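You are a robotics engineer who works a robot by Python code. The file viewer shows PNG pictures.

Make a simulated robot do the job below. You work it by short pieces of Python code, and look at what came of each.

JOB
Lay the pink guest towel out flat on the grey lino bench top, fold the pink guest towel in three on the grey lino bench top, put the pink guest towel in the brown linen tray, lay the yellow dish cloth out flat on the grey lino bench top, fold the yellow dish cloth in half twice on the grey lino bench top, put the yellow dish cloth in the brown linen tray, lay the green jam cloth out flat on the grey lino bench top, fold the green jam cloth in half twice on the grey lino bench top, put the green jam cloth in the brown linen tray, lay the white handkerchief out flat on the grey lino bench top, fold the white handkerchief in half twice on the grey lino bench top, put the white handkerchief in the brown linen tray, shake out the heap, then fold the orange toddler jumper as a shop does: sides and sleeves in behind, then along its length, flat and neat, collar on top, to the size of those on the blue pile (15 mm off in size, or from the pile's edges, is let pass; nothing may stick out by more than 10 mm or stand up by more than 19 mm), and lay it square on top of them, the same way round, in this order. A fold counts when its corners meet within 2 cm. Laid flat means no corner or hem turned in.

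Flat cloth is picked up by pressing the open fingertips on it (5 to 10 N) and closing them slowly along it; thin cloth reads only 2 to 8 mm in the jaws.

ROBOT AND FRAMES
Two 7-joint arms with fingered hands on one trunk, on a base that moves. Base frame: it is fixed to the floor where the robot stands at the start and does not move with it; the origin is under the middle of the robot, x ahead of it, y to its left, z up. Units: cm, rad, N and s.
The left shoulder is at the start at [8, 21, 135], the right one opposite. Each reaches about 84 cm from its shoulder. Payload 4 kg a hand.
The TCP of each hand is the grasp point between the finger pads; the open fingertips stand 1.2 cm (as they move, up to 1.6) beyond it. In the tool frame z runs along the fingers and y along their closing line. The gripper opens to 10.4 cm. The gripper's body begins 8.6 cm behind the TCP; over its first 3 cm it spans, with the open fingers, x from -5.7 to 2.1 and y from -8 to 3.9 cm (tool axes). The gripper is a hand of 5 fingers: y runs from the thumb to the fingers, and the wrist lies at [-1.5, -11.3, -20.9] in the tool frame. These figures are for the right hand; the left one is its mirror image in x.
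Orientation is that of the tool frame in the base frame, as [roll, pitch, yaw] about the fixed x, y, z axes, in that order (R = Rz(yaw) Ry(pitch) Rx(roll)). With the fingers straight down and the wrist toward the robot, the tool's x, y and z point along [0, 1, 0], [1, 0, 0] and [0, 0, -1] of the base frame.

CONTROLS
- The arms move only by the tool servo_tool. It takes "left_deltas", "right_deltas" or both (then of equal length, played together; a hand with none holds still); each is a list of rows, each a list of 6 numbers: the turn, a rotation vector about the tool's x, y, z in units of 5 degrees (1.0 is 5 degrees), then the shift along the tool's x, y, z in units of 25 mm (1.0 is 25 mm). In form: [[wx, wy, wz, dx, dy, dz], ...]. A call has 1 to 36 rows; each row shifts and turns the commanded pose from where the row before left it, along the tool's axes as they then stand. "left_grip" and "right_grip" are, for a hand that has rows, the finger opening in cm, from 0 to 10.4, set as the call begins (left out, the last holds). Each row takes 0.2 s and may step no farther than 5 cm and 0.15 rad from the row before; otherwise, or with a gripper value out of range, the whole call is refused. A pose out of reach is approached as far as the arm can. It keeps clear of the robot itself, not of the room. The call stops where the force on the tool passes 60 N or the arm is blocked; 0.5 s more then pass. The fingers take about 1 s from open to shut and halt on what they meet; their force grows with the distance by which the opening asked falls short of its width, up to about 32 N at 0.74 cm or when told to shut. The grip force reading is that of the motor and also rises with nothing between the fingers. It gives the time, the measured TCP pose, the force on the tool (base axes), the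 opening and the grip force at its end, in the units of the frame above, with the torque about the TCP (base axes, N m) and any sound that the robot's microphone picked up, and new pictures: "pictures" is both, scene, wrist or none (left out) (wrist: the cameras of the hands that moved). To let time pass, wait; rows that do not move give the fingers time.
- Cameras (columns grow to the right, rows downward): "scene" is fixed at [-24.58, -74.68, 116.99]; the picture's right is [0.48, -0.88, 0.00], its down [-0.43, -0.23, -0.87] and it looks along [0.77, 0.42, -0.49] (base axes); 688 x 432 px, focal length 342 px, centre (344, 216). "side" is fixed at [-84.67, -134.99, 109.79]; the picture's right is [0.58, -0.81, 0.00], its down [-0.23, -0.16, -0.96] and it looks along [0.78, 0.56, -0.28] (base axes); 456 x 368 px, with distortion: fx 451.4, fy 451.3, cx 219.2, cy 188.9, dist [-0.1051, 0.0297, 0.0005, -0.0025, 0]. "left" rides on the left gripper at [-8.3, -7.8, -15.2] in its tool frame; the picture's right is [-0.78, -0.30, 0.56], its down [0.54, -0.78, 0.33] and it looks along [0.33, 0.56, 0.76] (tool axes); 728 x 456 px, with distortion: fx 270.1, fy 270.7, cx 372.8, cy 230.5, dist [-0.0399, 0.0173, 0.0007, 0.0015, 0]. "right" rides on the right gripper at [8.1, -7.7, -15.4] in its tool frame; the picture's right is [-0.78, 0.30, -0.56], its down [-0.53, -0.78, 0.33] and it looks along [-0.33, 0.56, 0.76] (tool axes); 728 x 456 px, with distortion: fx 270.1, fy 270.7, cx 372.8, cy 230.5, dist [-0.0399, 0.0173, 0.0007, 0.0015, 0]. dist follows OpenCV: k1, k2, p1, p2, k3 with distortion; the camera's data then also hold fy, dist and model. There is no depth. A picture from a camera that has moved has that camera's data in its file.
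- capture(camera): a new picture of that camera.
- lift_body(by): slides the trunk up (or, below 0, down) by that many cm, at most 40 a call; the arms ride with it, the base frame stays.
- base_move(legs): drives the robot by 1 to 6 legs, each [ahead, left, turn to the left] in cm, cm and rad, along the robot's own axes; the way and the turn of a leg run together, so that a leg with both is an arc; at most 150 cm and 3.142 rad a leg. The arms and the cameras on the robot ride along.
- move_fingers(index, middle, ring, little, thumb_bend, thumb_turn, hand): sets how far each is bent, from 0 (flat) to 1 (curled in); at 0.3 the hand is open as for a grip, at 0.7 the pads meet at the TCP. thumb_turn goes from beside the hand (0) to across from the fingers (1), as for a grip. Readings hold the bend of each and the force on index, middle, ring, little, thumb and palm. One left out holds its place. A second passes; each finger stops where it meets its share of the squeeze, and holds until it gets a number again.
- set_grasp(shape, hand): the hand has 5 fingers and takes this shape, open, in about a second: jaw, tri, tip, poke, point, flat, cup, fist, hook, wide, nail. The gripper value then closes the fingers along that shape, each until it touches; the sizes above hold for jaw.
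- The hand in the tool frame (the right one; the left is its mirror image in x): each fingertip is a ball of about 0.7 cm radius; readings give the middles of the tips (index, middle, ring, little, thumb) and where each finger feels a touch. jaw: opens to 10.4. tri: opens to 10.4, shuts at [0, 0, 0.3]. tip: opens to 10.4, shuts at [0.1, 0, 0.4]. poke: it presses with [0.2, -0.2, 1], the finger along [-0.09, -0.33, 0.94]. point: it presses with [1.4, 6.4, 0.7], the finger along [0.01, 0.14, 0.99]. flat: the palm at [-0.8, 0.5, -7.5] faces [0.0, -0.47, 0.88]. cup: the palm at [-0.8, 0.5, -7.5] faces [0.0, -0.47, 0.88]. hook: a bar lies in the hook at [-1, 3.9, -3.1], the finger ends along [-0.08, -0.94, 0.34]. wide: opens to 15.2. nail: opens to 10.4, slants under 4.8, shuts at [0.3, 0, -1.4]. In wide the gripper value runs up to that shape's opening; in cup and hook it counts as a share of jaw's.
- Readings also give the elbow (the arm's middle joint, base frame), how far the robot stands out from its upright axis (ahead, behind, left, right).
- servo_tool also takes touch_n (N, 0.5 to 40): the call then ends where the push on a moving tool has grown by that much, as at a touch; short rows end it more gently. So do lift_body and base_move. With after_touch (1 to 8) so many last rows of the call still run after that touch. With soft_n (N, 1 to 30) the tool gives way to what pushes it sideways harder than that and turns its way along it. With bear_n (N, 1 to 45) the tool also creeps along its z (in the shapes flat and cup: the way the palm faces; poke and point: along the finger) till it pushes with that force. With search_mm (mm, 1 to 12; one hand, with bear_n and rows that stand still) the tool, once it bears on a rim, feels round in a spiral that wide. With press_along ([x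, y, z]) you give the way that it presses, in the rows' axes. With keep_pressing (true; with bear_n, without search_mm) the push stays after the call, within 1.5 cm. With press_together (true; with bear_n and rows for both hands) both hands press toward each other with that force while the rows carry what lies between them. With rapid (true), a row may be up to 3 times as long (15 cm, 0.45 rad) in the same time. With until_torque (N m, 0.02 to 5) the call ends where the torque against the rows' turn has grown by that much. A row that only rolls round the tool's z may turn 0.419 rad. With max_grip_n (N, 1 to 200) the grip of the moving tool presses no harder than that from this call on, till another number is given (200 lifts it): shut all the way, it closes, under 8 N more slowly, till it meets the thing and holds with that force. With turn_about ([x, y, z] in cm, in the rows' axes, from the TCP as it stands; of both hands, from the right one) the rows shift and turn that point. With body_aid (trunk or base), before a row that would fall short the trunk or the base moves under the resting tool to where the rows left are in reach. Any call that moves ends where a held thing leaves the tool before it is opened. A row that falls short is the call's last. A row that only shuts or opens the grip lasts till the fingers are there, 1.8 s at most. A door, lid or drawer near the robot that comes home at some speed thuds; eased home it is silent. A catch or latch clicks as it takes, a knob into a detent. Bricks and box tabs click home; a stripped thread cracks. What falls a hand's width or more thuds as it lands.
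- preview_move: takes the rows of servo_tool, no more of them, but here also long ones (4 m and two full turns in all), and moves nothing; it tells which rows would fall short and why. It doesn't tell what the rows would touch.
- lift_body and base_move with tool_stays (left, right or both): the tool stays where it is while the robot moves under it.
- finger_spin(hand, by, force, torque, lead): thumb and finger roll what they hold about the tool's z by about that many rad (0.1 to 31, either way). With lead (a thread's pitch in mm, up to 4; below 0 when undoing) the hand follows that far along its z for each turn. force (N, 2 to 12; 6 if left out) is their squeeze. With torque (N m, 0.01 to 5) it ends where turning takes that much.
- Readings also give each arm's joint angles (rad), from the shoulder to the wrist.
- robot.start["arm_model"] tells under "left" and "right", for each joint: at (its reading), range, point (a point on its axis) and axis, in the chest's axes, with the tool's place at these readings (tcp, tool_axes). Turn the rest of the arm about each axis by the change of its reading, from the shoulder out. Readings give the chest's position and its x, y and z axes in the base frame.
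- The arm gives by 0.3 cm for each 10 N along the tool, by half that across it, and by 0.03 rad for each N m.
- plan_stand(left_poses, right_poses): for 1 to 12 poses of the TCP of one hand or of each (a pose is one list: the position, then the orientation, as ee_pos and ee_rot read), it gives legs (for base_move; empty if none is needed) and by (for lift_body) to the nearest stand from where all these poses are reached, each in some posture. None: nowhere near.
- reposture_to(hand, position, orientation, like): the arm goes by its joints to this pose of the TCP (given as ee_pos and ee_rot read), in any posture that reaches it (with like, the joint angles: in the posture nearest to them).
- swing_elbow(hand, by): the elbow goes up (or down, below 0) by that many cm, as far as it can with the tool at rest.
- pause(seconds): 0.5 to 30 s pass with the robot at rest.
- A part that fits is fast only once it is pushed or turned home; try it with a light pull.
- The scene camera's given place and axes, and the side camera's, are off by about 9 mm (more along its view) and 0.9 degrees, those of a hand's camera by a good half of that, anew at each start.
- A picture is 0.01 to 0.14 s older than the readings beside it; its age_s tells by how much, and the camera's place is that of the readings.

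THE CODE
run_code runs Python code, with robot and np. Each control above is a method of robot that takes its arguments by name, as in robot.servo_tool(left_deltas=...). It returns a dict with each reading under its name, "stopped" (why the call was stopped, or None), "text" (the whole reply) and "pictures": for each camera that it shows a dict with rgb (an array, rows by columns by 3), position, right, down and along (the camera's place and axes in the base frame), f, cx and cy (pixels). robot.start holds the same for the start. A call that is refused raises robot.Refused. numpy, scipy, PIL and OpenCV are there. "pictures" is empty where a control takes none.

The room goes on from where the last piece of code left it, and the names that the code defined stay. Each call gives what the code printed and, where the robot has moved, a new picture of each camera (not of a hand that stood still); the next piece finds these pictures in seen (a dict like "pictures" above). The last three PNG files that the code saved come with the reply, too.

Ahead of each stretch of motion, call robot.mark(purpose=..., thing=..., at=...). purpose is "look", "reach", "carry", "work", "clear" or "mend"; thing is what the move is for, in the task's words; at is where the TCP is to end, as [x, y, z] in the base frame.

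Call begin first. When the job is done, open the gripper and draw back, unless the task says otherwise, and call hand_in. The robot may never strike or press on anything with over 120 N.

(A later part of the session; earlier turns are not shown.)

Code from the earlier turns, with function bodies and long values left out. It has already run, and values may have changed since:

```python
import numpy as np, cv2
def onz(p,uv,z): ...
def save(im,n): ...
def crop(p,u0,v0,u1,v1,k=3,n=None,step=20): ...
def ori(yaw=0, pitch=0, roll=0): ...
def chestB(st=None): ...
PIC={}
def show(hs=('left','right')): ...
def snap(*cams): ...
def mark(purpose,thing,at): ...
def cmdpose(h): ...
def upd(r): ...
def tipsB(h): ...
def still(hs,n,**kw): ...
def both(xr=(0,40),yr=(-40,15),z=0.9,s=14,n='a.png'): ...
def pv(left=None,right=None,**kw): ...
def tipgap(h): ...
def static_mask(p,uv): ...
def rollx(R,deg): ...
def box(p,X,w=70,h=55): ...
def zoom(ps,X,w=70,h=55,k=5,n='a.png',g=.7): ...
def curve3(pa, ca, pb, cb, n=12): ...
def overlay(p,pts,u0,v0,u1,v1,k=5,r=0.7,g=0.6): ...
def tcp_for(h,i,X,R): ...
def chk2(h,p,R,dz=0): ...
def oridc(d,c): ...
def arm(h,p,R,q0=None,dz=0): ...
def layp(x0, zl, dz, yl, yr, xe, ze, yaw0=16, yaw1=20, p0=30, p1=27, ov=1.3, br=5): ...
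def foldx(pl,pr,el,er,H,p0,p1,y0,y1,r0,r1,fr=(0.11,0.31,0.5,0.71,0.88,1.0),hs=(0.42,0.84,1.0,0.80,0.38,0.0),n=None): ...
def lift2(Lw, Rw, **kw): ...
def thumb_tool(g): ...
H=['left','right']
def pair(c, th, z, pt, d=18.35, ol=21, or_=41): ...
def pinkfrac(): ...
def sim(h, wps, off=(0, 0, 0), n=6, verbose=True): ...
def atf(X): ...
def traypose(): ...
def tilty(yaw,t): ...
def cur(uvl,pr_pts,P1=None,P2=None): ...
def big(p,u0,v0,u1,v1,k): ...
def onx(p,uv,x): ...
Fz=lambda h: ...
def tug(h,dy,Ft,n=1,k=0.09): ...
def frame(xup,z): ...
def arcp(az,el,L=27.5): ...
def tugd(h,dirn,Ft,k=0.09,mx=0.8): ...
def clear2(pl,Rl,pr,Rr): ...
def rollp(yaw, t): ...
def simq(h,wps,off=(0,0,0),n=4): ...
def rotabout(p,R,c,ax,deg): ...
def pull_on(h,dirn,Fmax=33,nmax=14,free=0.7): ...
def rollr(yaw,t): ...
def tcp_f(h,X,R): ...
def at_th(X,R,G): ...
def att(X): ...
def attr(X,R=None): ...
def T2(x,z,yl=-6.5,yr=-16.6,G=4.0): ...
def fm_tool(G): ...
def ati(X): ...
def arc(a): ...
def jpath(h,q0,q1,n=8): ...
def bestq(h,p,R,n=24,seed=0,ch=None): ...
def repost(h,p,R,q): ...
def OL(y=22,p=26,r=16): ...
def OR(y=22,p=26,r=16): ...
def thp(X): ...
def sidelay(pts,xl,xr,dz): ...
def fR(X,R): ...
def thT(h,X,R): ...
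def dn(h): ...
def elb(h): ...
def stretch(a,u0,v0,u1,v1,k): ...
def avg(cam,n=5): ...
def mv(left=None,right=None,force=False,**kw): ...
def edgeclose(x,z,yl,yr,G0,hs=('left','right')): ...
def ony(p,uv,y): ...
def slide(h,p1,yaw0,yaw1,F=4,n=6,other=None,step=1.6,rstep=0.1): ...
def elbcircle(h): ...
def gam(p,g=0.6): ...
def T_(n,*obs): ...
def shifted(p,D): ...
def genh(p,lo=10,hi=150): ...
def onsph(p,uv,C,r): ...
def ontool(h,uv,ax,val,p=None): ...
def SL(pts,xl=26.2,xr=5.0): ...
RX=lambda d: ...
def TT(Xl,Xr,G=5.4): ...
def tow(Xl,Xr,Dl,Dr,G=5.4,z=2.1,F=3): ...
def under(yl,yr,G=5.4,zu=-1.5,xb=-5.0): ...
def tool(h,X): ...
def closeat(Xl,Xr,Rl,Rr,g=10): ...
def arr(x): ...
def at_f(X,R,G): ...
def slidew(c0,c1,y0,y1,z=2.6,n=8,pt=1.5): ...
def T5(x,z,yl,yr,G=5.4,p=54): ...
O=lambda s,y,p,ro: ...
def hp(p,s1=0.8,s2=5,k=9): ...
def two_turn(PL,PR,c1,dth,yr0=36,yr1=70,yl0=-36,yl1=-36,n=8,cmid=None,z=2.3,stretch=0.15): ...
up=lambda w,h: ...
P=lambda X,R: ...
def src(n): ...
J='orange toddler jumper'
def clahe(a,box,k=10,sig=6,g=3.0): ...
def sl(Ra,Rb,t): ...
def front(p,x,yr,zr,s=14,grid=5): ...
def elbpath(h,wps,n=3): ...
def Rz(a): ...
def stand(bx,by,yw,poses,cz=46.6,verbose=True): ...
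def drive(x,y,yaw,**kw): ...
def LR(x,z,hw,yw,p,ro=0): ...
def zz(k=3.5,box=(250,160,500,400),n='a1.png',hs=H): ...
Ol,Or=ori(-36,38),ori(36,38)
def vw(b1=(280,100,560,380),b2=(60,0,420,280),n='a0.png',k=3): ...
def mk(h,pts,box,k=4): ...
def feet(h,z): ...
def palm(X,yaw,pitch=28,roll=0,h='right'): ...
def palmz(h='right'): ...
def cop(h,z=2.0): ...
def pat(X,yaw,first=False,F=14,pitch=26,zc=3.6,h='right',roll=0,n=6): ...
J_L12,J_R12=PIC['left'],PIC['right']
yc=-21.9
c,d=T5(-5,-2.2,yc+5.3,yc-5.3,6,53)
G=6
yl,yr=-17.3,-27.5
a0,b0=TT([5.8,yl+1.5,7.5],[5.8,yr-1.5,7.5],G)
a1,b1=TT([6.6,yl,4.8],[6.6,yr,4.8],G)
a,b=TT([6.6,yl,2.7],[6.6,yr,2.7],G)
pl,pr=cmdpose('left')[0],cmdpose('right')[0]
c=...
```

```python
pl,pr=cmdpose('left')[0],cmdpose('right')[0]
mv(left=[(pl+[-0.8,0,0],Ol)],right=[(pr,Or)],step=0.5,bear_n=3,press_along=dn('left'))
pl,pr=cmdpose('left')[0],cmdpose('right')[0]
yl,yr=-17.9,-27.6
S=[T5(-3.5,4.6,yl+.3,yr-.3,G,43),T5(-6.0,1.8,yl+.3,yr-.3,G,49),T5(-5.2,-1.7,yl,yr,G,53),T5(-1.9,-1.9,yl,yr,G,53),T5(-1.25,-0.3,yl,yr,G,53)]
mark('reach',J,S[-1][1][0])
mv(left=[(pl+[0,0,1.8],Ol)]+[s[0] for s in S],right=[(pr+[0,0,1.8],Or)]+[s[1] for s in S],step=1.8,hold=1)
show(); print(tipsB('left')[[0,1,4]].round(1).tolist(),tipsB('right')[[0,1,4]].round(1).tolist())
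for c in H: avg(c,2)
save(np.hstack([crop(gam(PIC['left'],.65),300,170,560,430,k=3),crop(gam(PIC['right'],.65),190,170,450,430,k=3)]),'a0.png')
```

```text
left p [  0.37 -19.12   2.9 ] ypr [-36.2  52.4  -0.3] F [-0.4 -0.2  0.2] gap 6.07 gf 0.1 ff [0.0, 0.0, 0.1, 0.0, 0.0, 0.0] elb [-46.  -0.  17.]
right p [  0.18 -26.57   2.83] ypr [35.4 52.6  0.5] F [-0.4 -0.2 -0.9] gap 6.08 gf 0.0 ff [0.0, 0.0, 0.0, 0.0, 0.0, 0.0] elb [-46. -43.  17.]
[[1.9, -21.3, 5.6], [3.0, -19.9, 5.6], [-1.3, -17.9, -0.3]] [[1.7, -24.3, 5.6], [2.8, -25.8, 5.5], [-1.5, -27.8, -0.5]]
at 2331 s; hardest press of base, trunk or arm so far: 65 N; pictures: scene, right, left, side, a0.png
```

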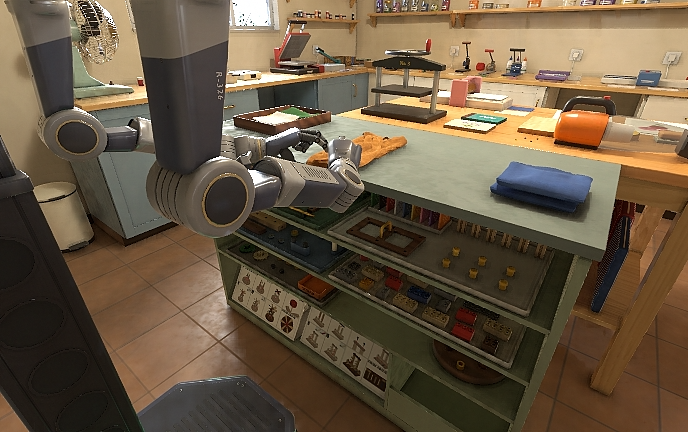

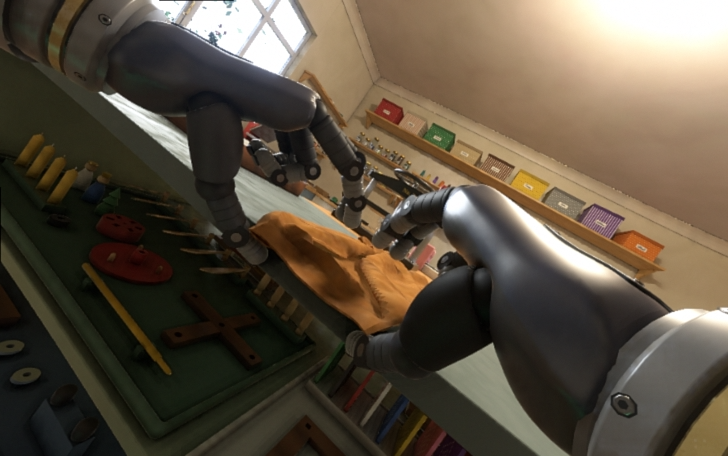

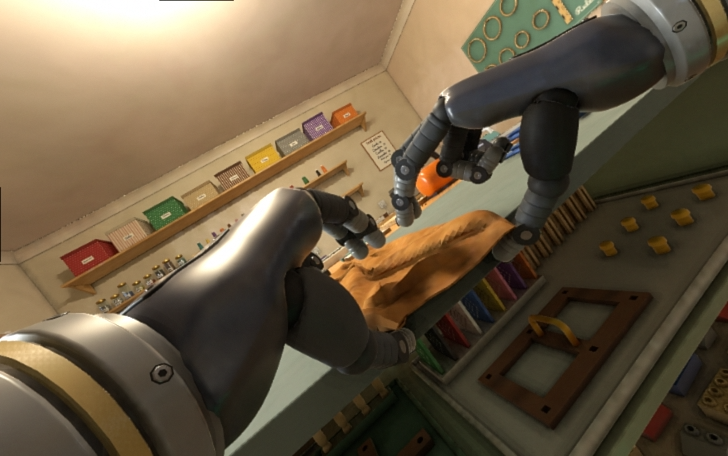

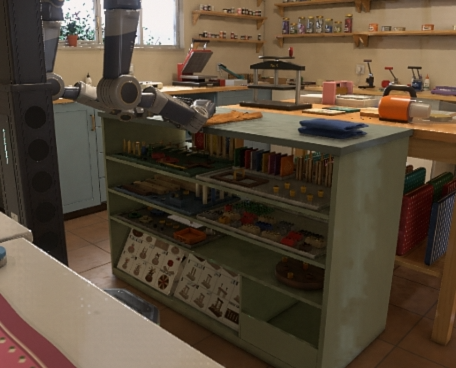

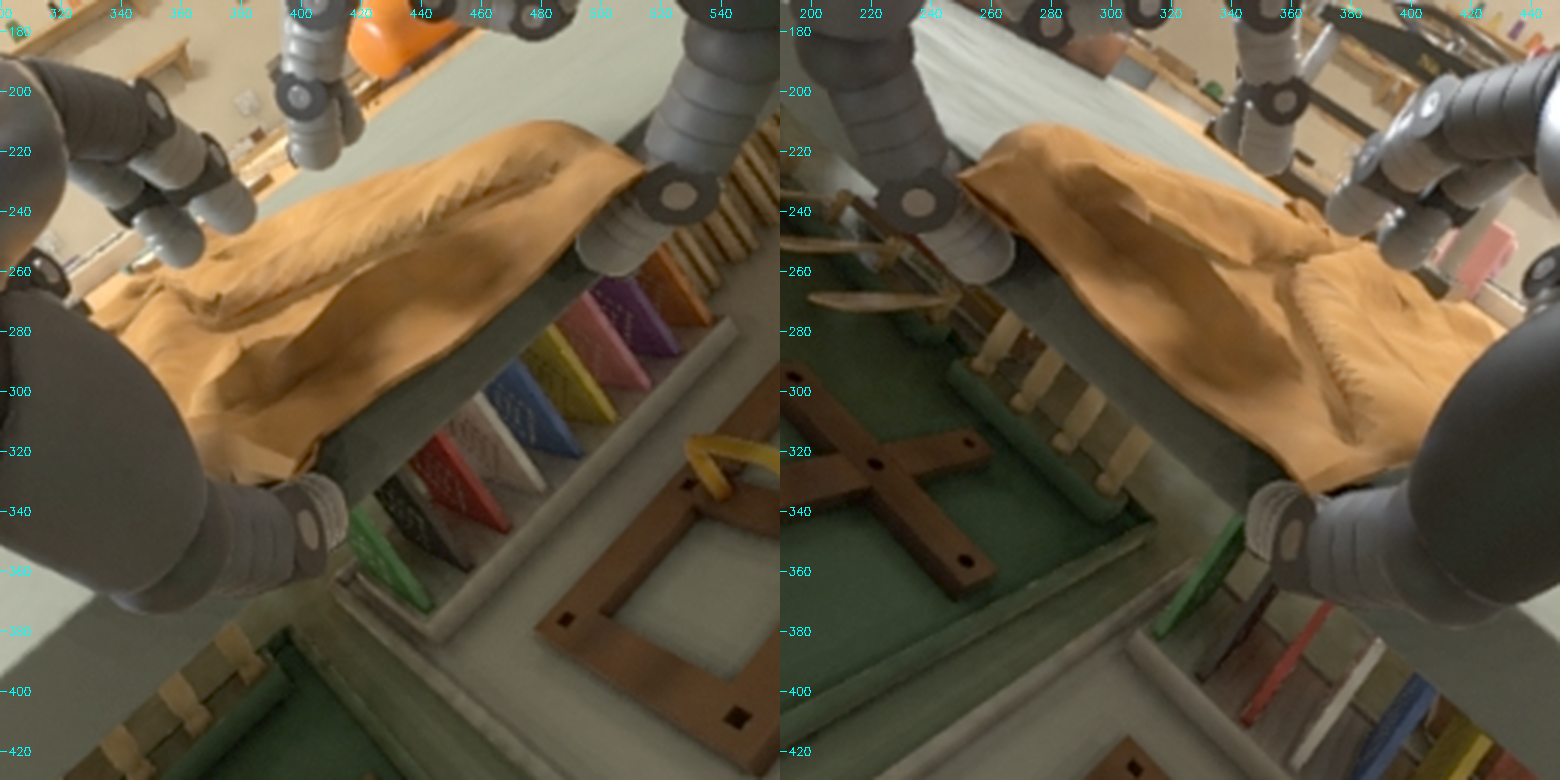

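```python
T_('L',(PIC['left'],(398,329)),(PIC['right'],(250,227))); T_('R',(PIC['left'],(515,227)),(PIC['right'],(366,334)))
save(np.hstack([crop(gam(PIC['left'],.55),470,200,550,280,k=10,step=10),crop(gam(PIC['right'],.55),215,200,295,280,k=10,step=10)]),'a0.png')
```

```text
L [ -3.1 -17.8   1.1] [0.09, 0.09]
R [ -3.6 -28.    0.9] [0.01, 0.01]
at 2331 s; hardest press of base, trunk or arm so far: 65 N; pictures: a0.png
```

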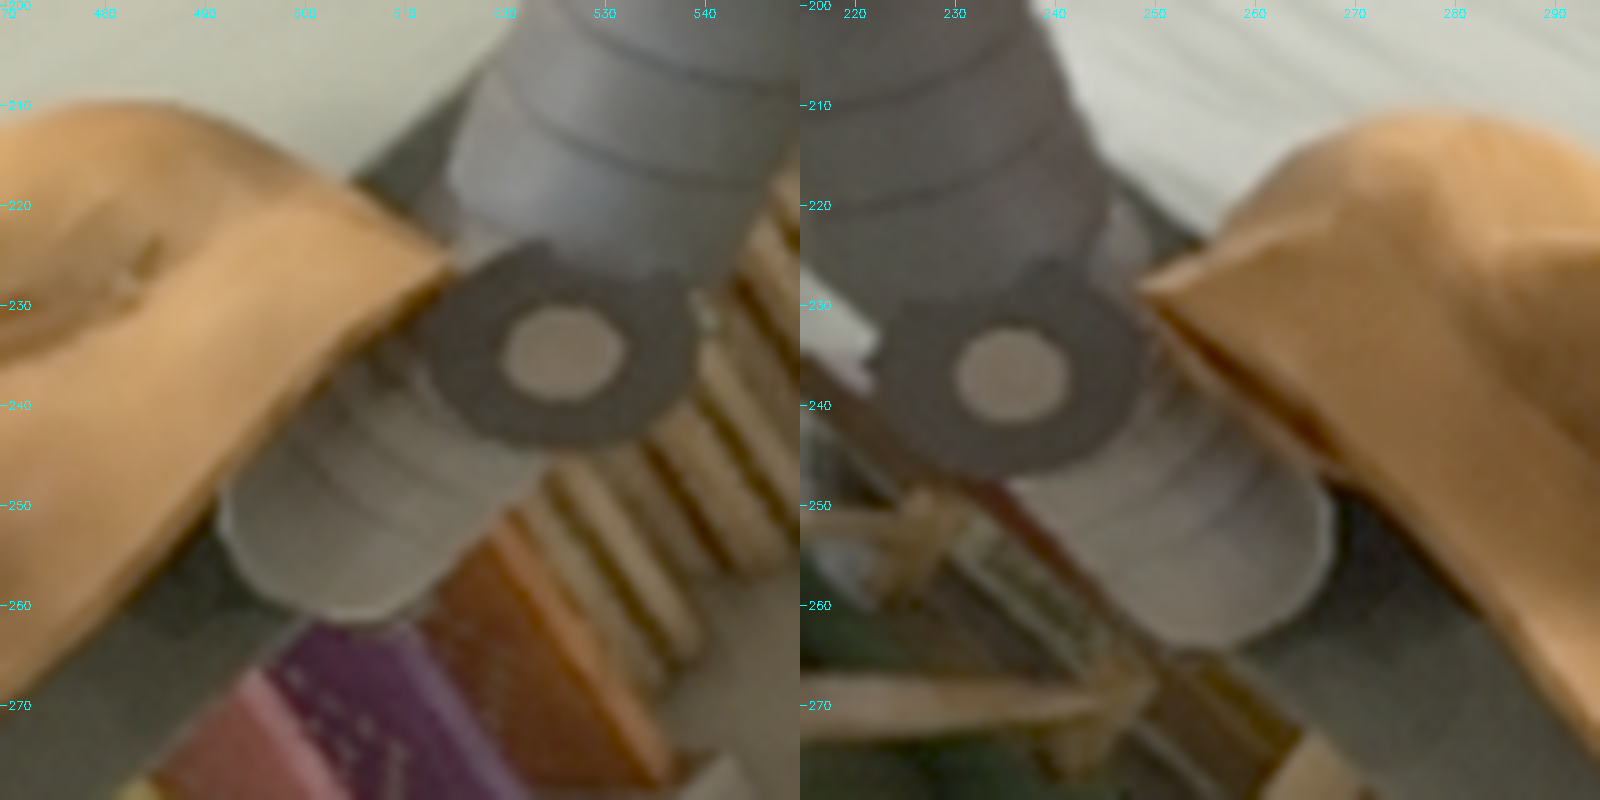

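```python
Rl,Rr=ori(-36,53),ori(36,53)
closeat([-1.15,-18.0,1.2],[-1.3,-27.7,1.2],Rl,Rr,g=11)
still(H,2,max_grip_n=11)
show(); print([tipgap(h) for h in H]); snap('left','right')
save(np.hstack([crop(gam(PIC['left'],.65),300,150,560,410,k=3),crop(gam(PIC['right'],.65),190,150,450,410,k=3)]),'a0.png')
```

```text
left p [ -1.11 -17.94   2.09] ypr [-36.1  53.3   0.4] F [ 1.7 -0.5  3.7] gap 0.0 gf 11.0 ff [0.0, 0.0, 0.0, 0.0, 0.1, 0.0] elb [-47.  -1.  17.]
right p [ -1.41 -27.33   1.98] ypr [36.4 53.1 -0.2] F [-0.1  1.   2.3] gap 0.0 gf 11.0 ff [0.0, 0.0, 0.1, 0.0, 0.0, 0.0] elb [-47. -43.  16.]
[[1.24, 1.48], [0.95, 1.37]]
at 2335 s; hardest press of base, trunk or arm so far: 65 N; pictures: scene, right, left, side, a0.png
```

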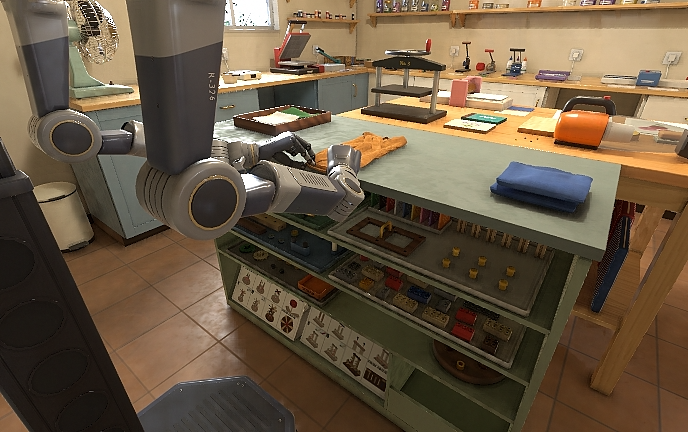

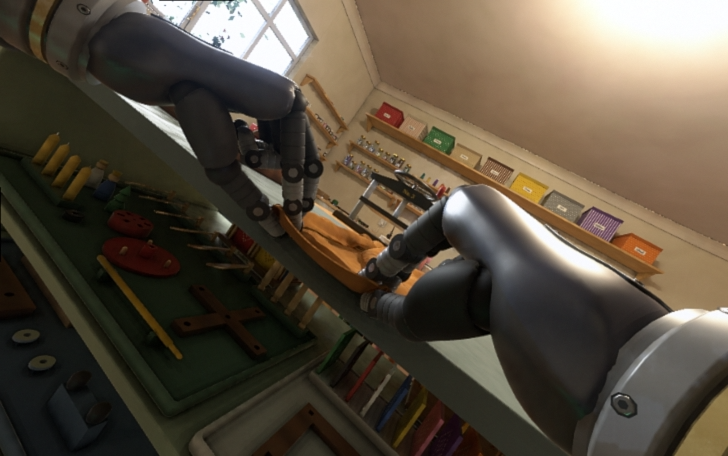

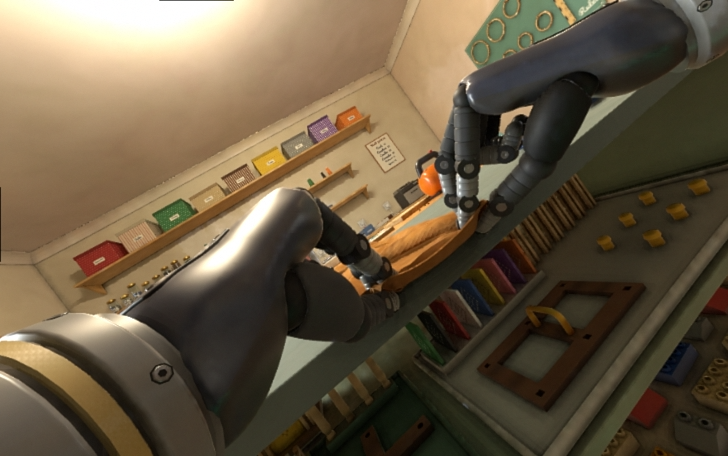

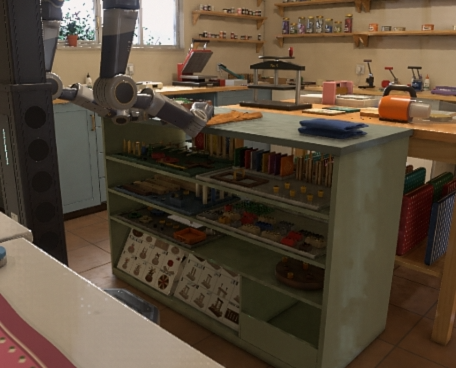

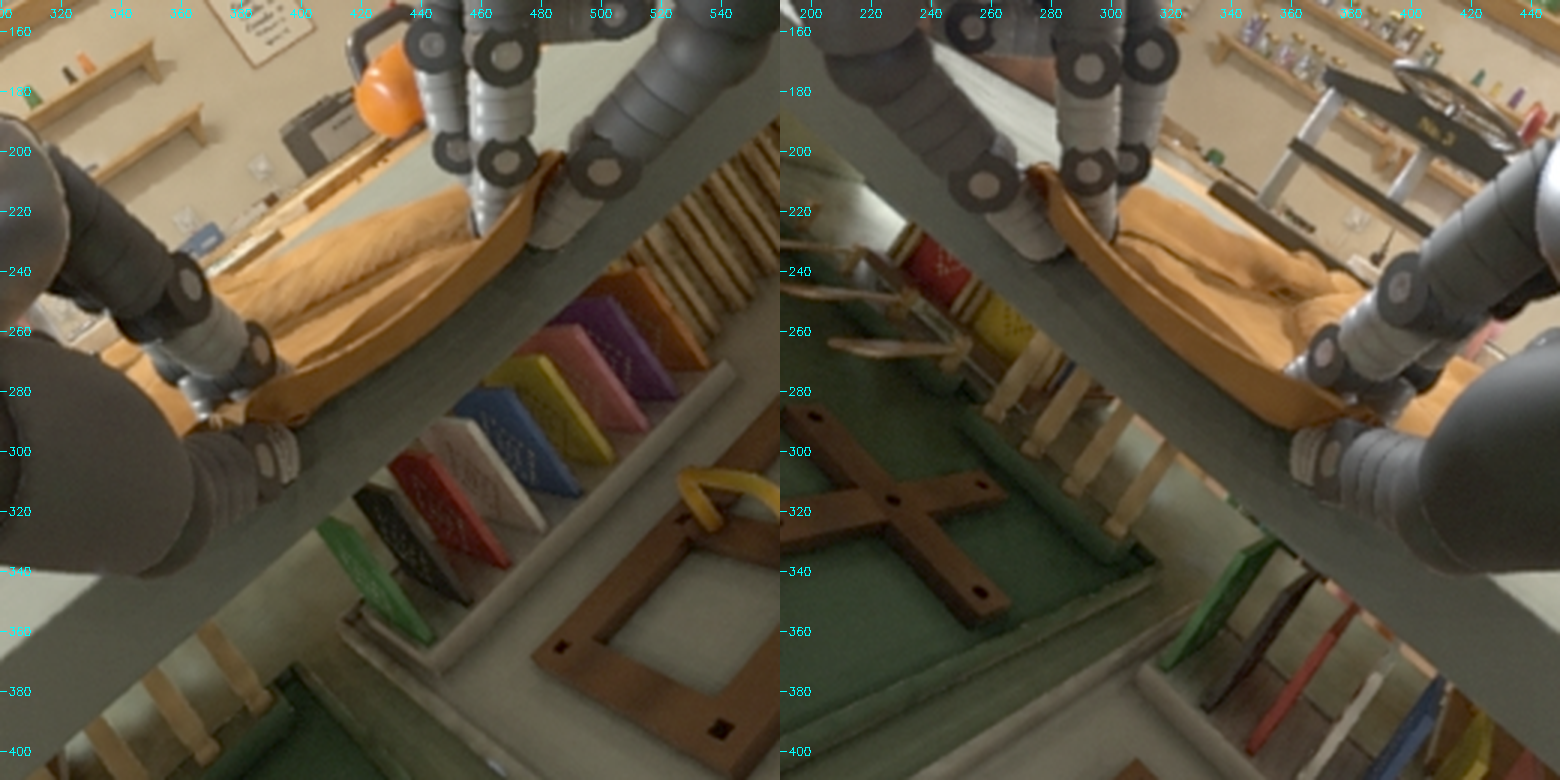

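```python
yc=-22.6
def LRy(x,z,y0,hw,yw,p,ro=0): return (np.array([x,y0+hw,z]),ori(-yw,p,-ro)),(np.array([x,y0-hw,z]),ori(yw,p,ro))
S=[LRy(-1.4,4.5,-22.6,4.85,36,51),LRy(0.8,9,-22.5,4.9,34,44,1),LRy(4,12.5,-22.4,4.9,32,37,2),LRy(7.5,14.6,-22.3,4.9,30,31,3)]
mark('work',J,S[-1][1][0])
mv(left=[s[0] for s in S],right=[s[1] for s in S],step=1.8)
show(); print([tipgap(h) for h in H])
for c in ('left','right','side'): avg(c,2)
save(crop(gam(PIC['side'],.7),170,60,290,135,k=11,step=10),'a1.png')
```

```text
left p [  7.6  -17.58  14.53] ypr [-30.1  31.   -3.3] F [-0.6 -0.9  0. ] gap 0.0 gf 10.7 ff [0.0, 0.0, 0.0, 0.0, 0.1, 0.0] elb [-37.   2.  17.]
right p [  7.74 -27.37  14.53] ypr [29.9 31.2  3. ] F [-0.5  1.4  0.3] gap 0.0 gf 11.3 ff [0.1, 0.0, 0.0, 0.1, 0.0, 0.0] elb [-37. -44.  17.]
[[1.24, 1.4], [0.89, 1.23]]
at 2338 s; hardest press of base, trunk or arm so far: 65 N; pictures: scene, right, left, side, a1.png
```

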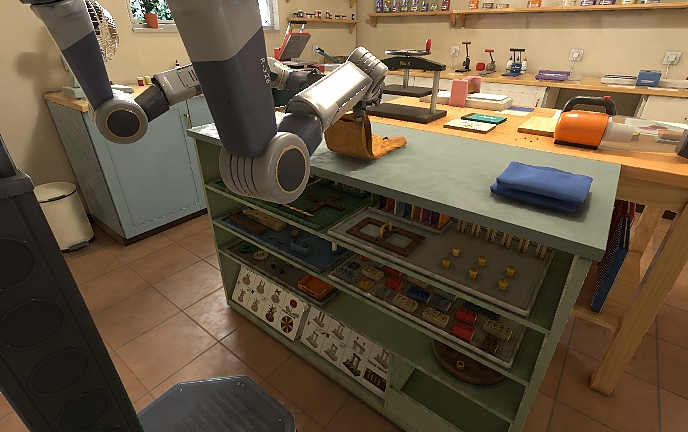

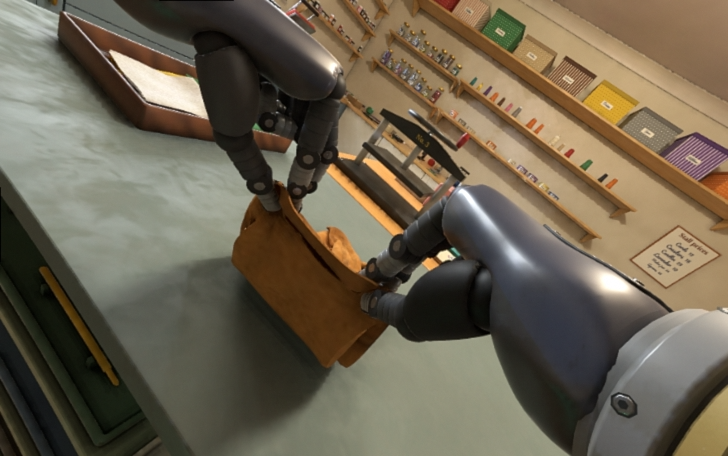

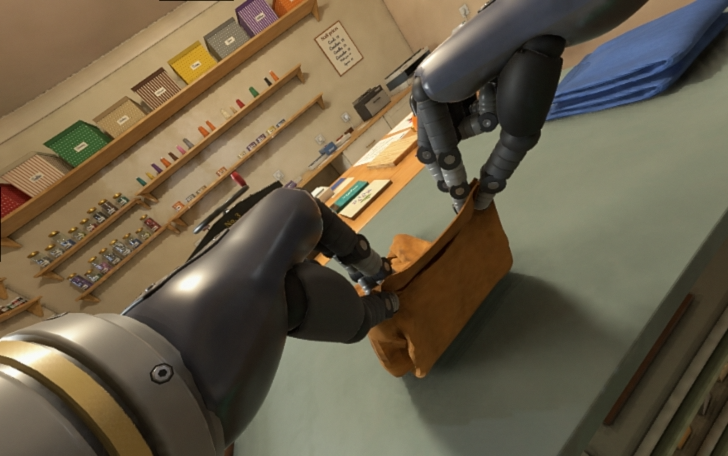

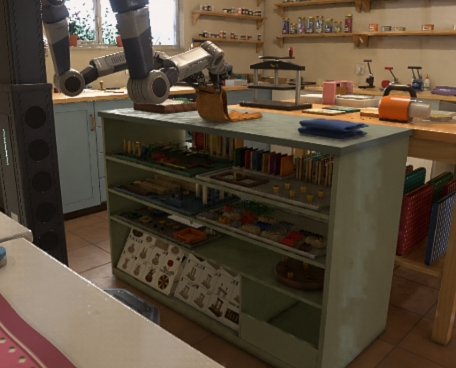

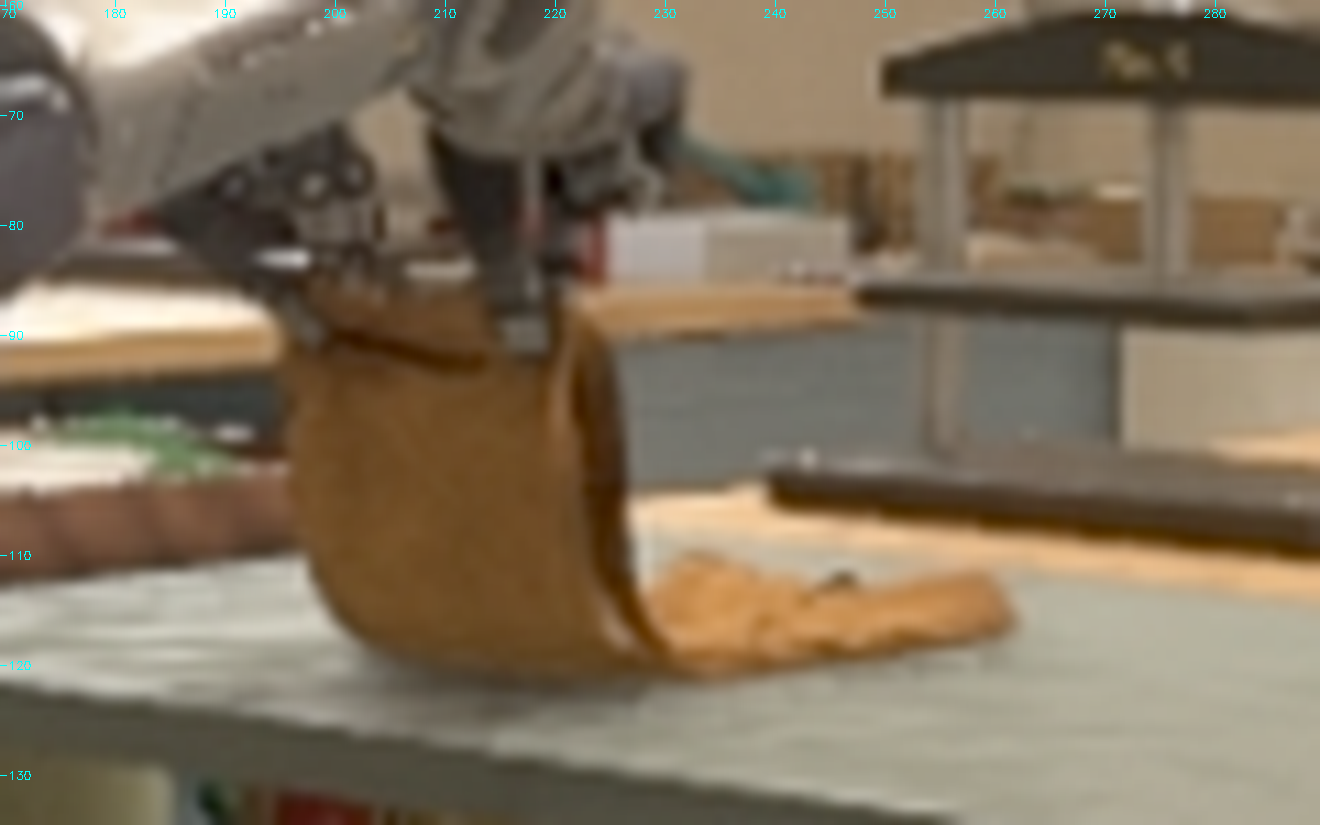

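```python
mark('work',J,[21.5,-27.3,14.5])
c,_=chestB(); drive(c[0]+13.5,c[1]+0.2,0)
S=[LRy(24.5,12,-22.0,4.9,25,20,6),LRy(27,9,-22.0,4.9,22,12,8)]
mark('work',J,S[-1][1][0])
mv(left=[s[0] for s in S],right=[s[1] for s in S],step=1.8)
show(); print([tipgap(h) for h in H])
for c in ('left','right','side','scene'): avg(c,3)
save(crop(gam(PIC['side'],.7),190,70,290,135,k=12,step=10),'a1.png'); save(crop(PIC['scene'],320,95,425,175,k=11),'a2.png')
both(xr=(8,40),yr=(-36,-8),z=2.5,s=24,n='a0.png')
```

```text
base None [-38.6 -21.7  46.7] -0.2
left p [ 27.08 -17.01   8.99] ypr [-22.2  12.   -8.1] F [-0.5 -0.9 -0.2] gap 0.0 gf 10.9 ff [0.0, 0.0, 0.1, 0.0, 0.1, 0.0] elb [-14.   2.  22.]
right p [ 27.16 -26.87   8.98] ypr [22.2 11.9  8.1] F [-0.1  1.  -0.4] gap 0.0 gf 11.2 ff [0.0, 0.0, 0.0, 0.0, 0.1, 0.1] elb [-14. -42.  21.]
[[1.24, 1.28], [0.89, 1.23]]
at 2341 s; hardest press of base, trunk or arm so far: 65 N; pictures: scene, right, left, side, a1.png, a2.png, a0.png
```

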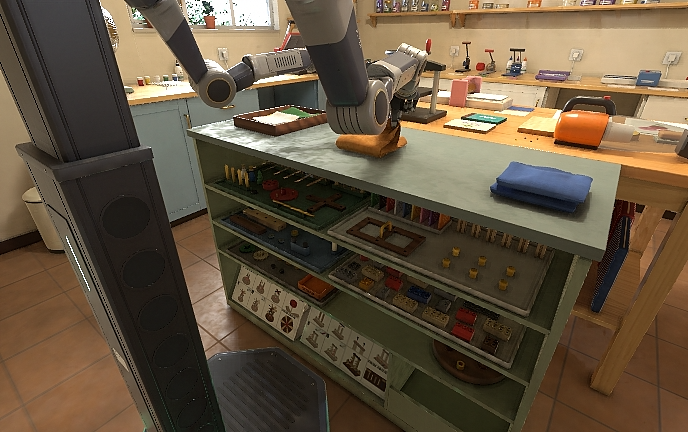

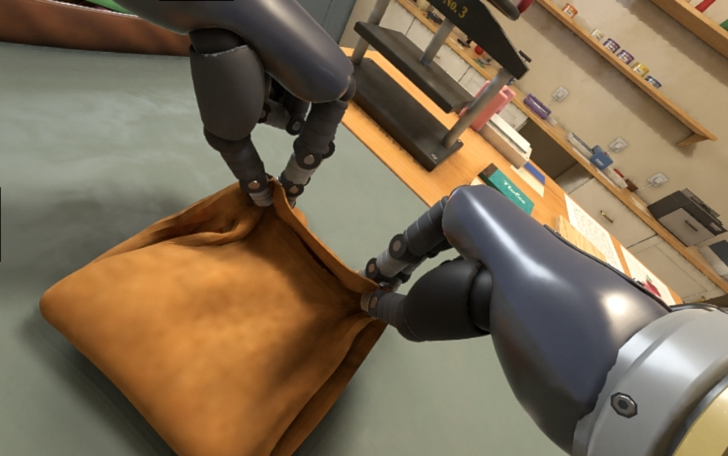

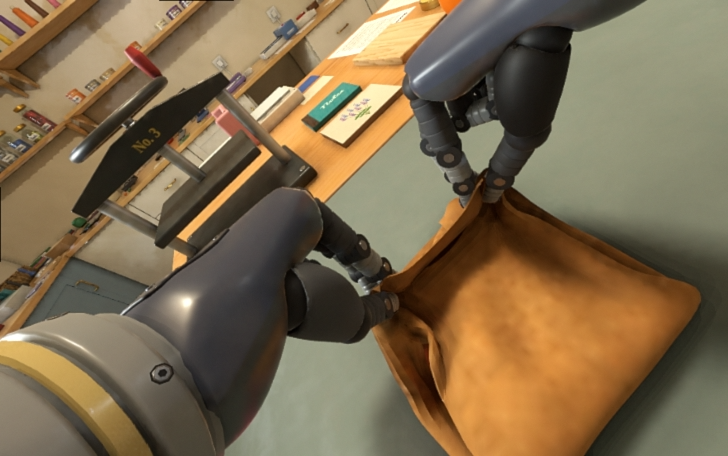

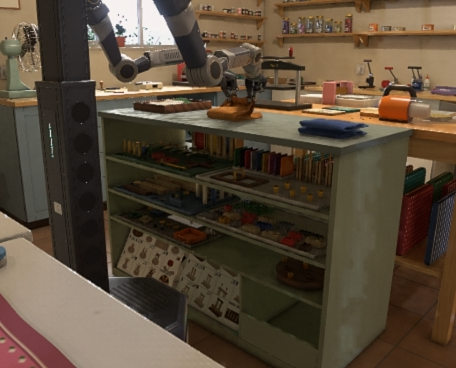

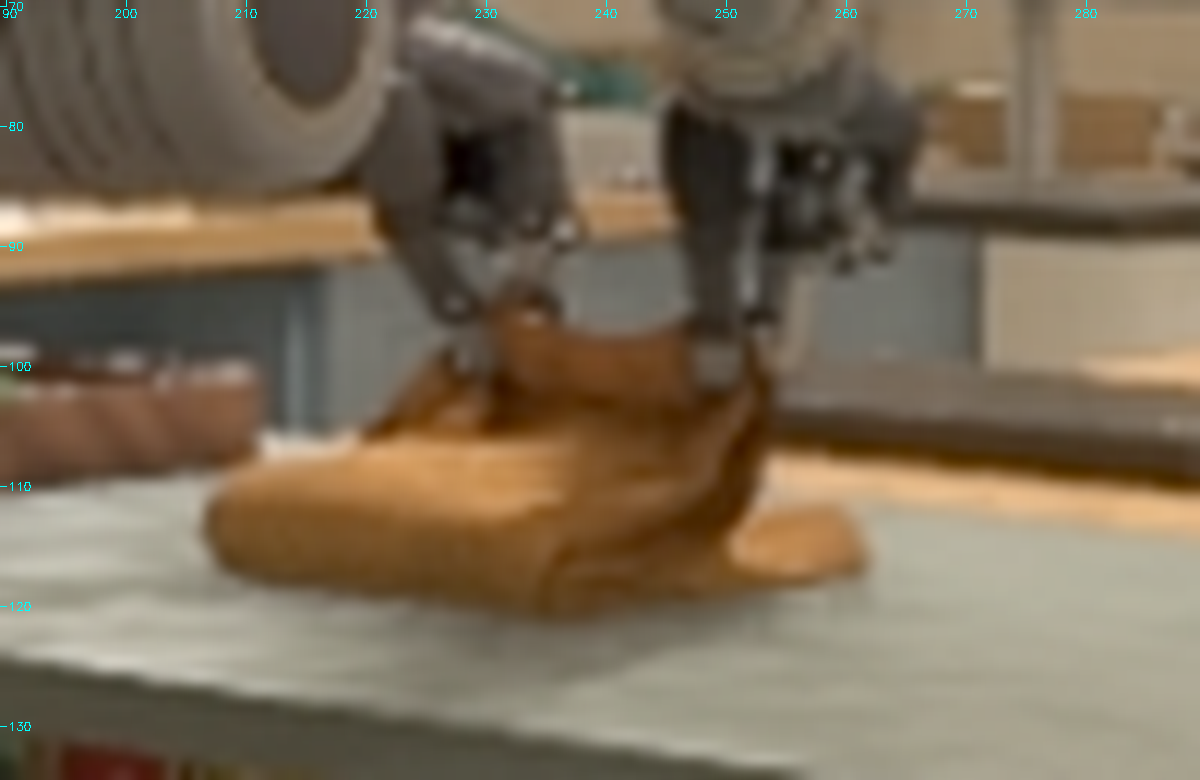

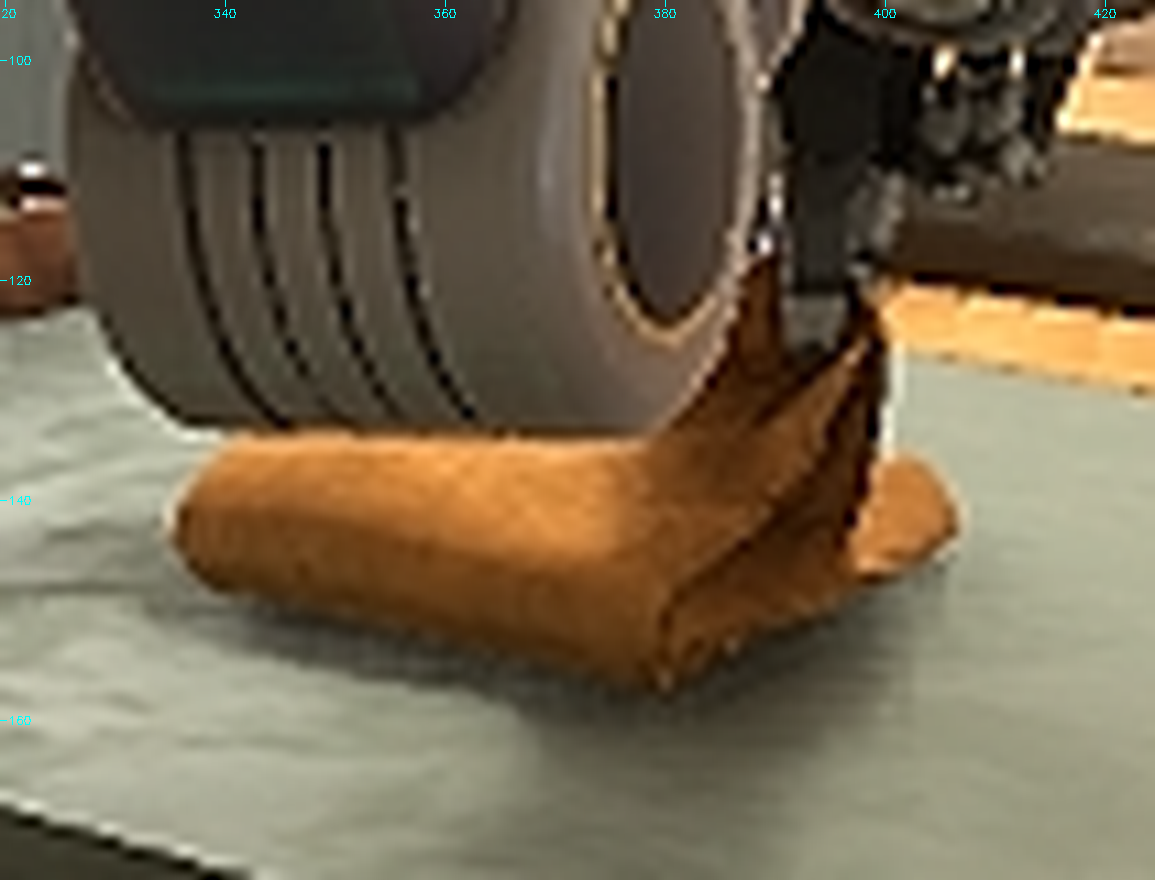

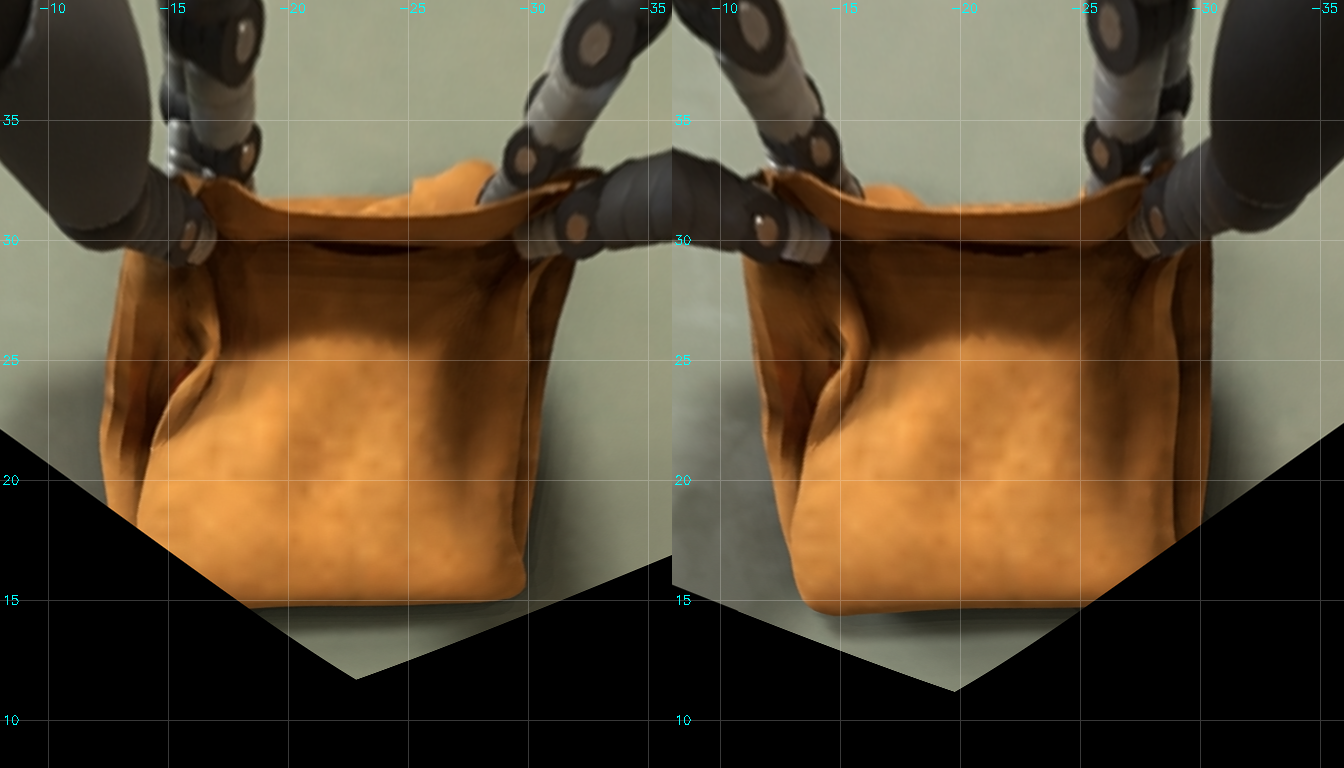

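```python
for yw,p,ro in ((22,12,8),(24,4,12),(26,0,13),(26,-6,15),(22,-6,18)):
    a,b=LRy(29.8,5.4,-21.9,4.95,yw,p,ro)
    print(yw,p,ro,'cam off',round((a[0]+a[1]@[-8.3,-7.8,-15.2])[1]+21.9,1),'-z',(-a[1][:,2]).round(2),pv([a],[b]))
for uv in [(447,215),(455,200),(440,222)]: print(onz(PIC['left'],uv,3.2).round(1),onz(PIC['left'],uv,1.5).round(1))
```

```text
22 12 8 cam off 3.4 -z [-0.14  0.21  0.97] True
24 4 12 cam off 4.1 -z [0.02 0.22 0.98] True
26 0 13 cam off 4.2 -z [0.1  0.2  0.97] True
26 -6 15 cam off 3.9 -z [0.2  0.19 0.96] True
22 -6 18 cam off 4.2 -z [0.21 0.25 0.95] True
[ 31.8 -26.1   3.2] [ 33.1 -26.7   1.5]
[ 32.4 -27.9   3.2] [ 33.8 -28.7   1.5]
[ 31.8 -25.1   3.2] [ 33.2 -25.7   1.5]
at 2341 s; hardest press of base, trunk or arm so far: 65 N; pictures: scene, side
```

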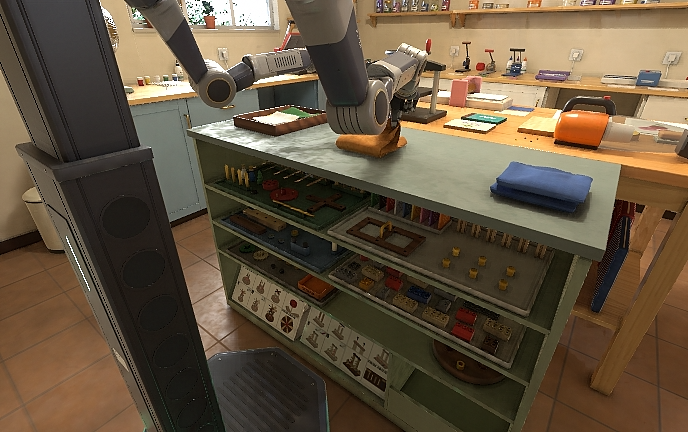

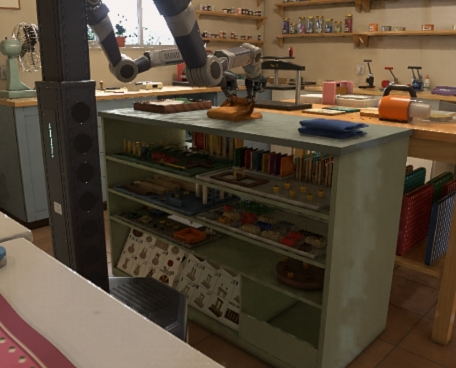

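```python
S=[LRy(29.0,7.3,-21.9,4.95,24,4,12),LRy(29.9,5.6,-21.9,4.95,25,-4,15)]
mark('work',J,S[-1][1][0])
mv(left=[s[0] for s in S],right=[s[1] for s in S],step=1.0,hold=1)
show(); print([tipgap(h) for h in H])
for c in ('left','right','side','scene'): avg(c,3)
save(crop(gam(PIC['side'],.7),190,70,290,135,k=12,step=10),'a1.png'); save(crop(PIC['scene'],320,95,425,175,k=11),'a2.png')
both(xr=(8,40),yr=(-36,-8),z=3,s=24,n='a0.png')
```

```text
left p [ 29.86 -17.02   5.71] ypr [-24.8  -3.9 -14.9] F [ 0.3 -2.1  0.4] gap 0.0 gf 11.4 ff [0.0, 0.0, 0.0, 0.0, 0.1, 0.1] elb [-6. -1. 29.]
right p [ 29.78 -26.81   5.76] ypr [24.8 -3.9 14.8] F [0.4 1.9 1.2] gap 0.0 gf 10.8 ff [0.0, 0.0, 0.1, 0.1, 0.1, 0.0] elb [ -6. -41.  29.]
[[1.24, 1.28], [0.89, 1.23]]
at 2343 s; hardest press of base, trunk or arm so far: 65 N; pictures: scene, right, left, side, a1.png, a2.png, a0.png
```

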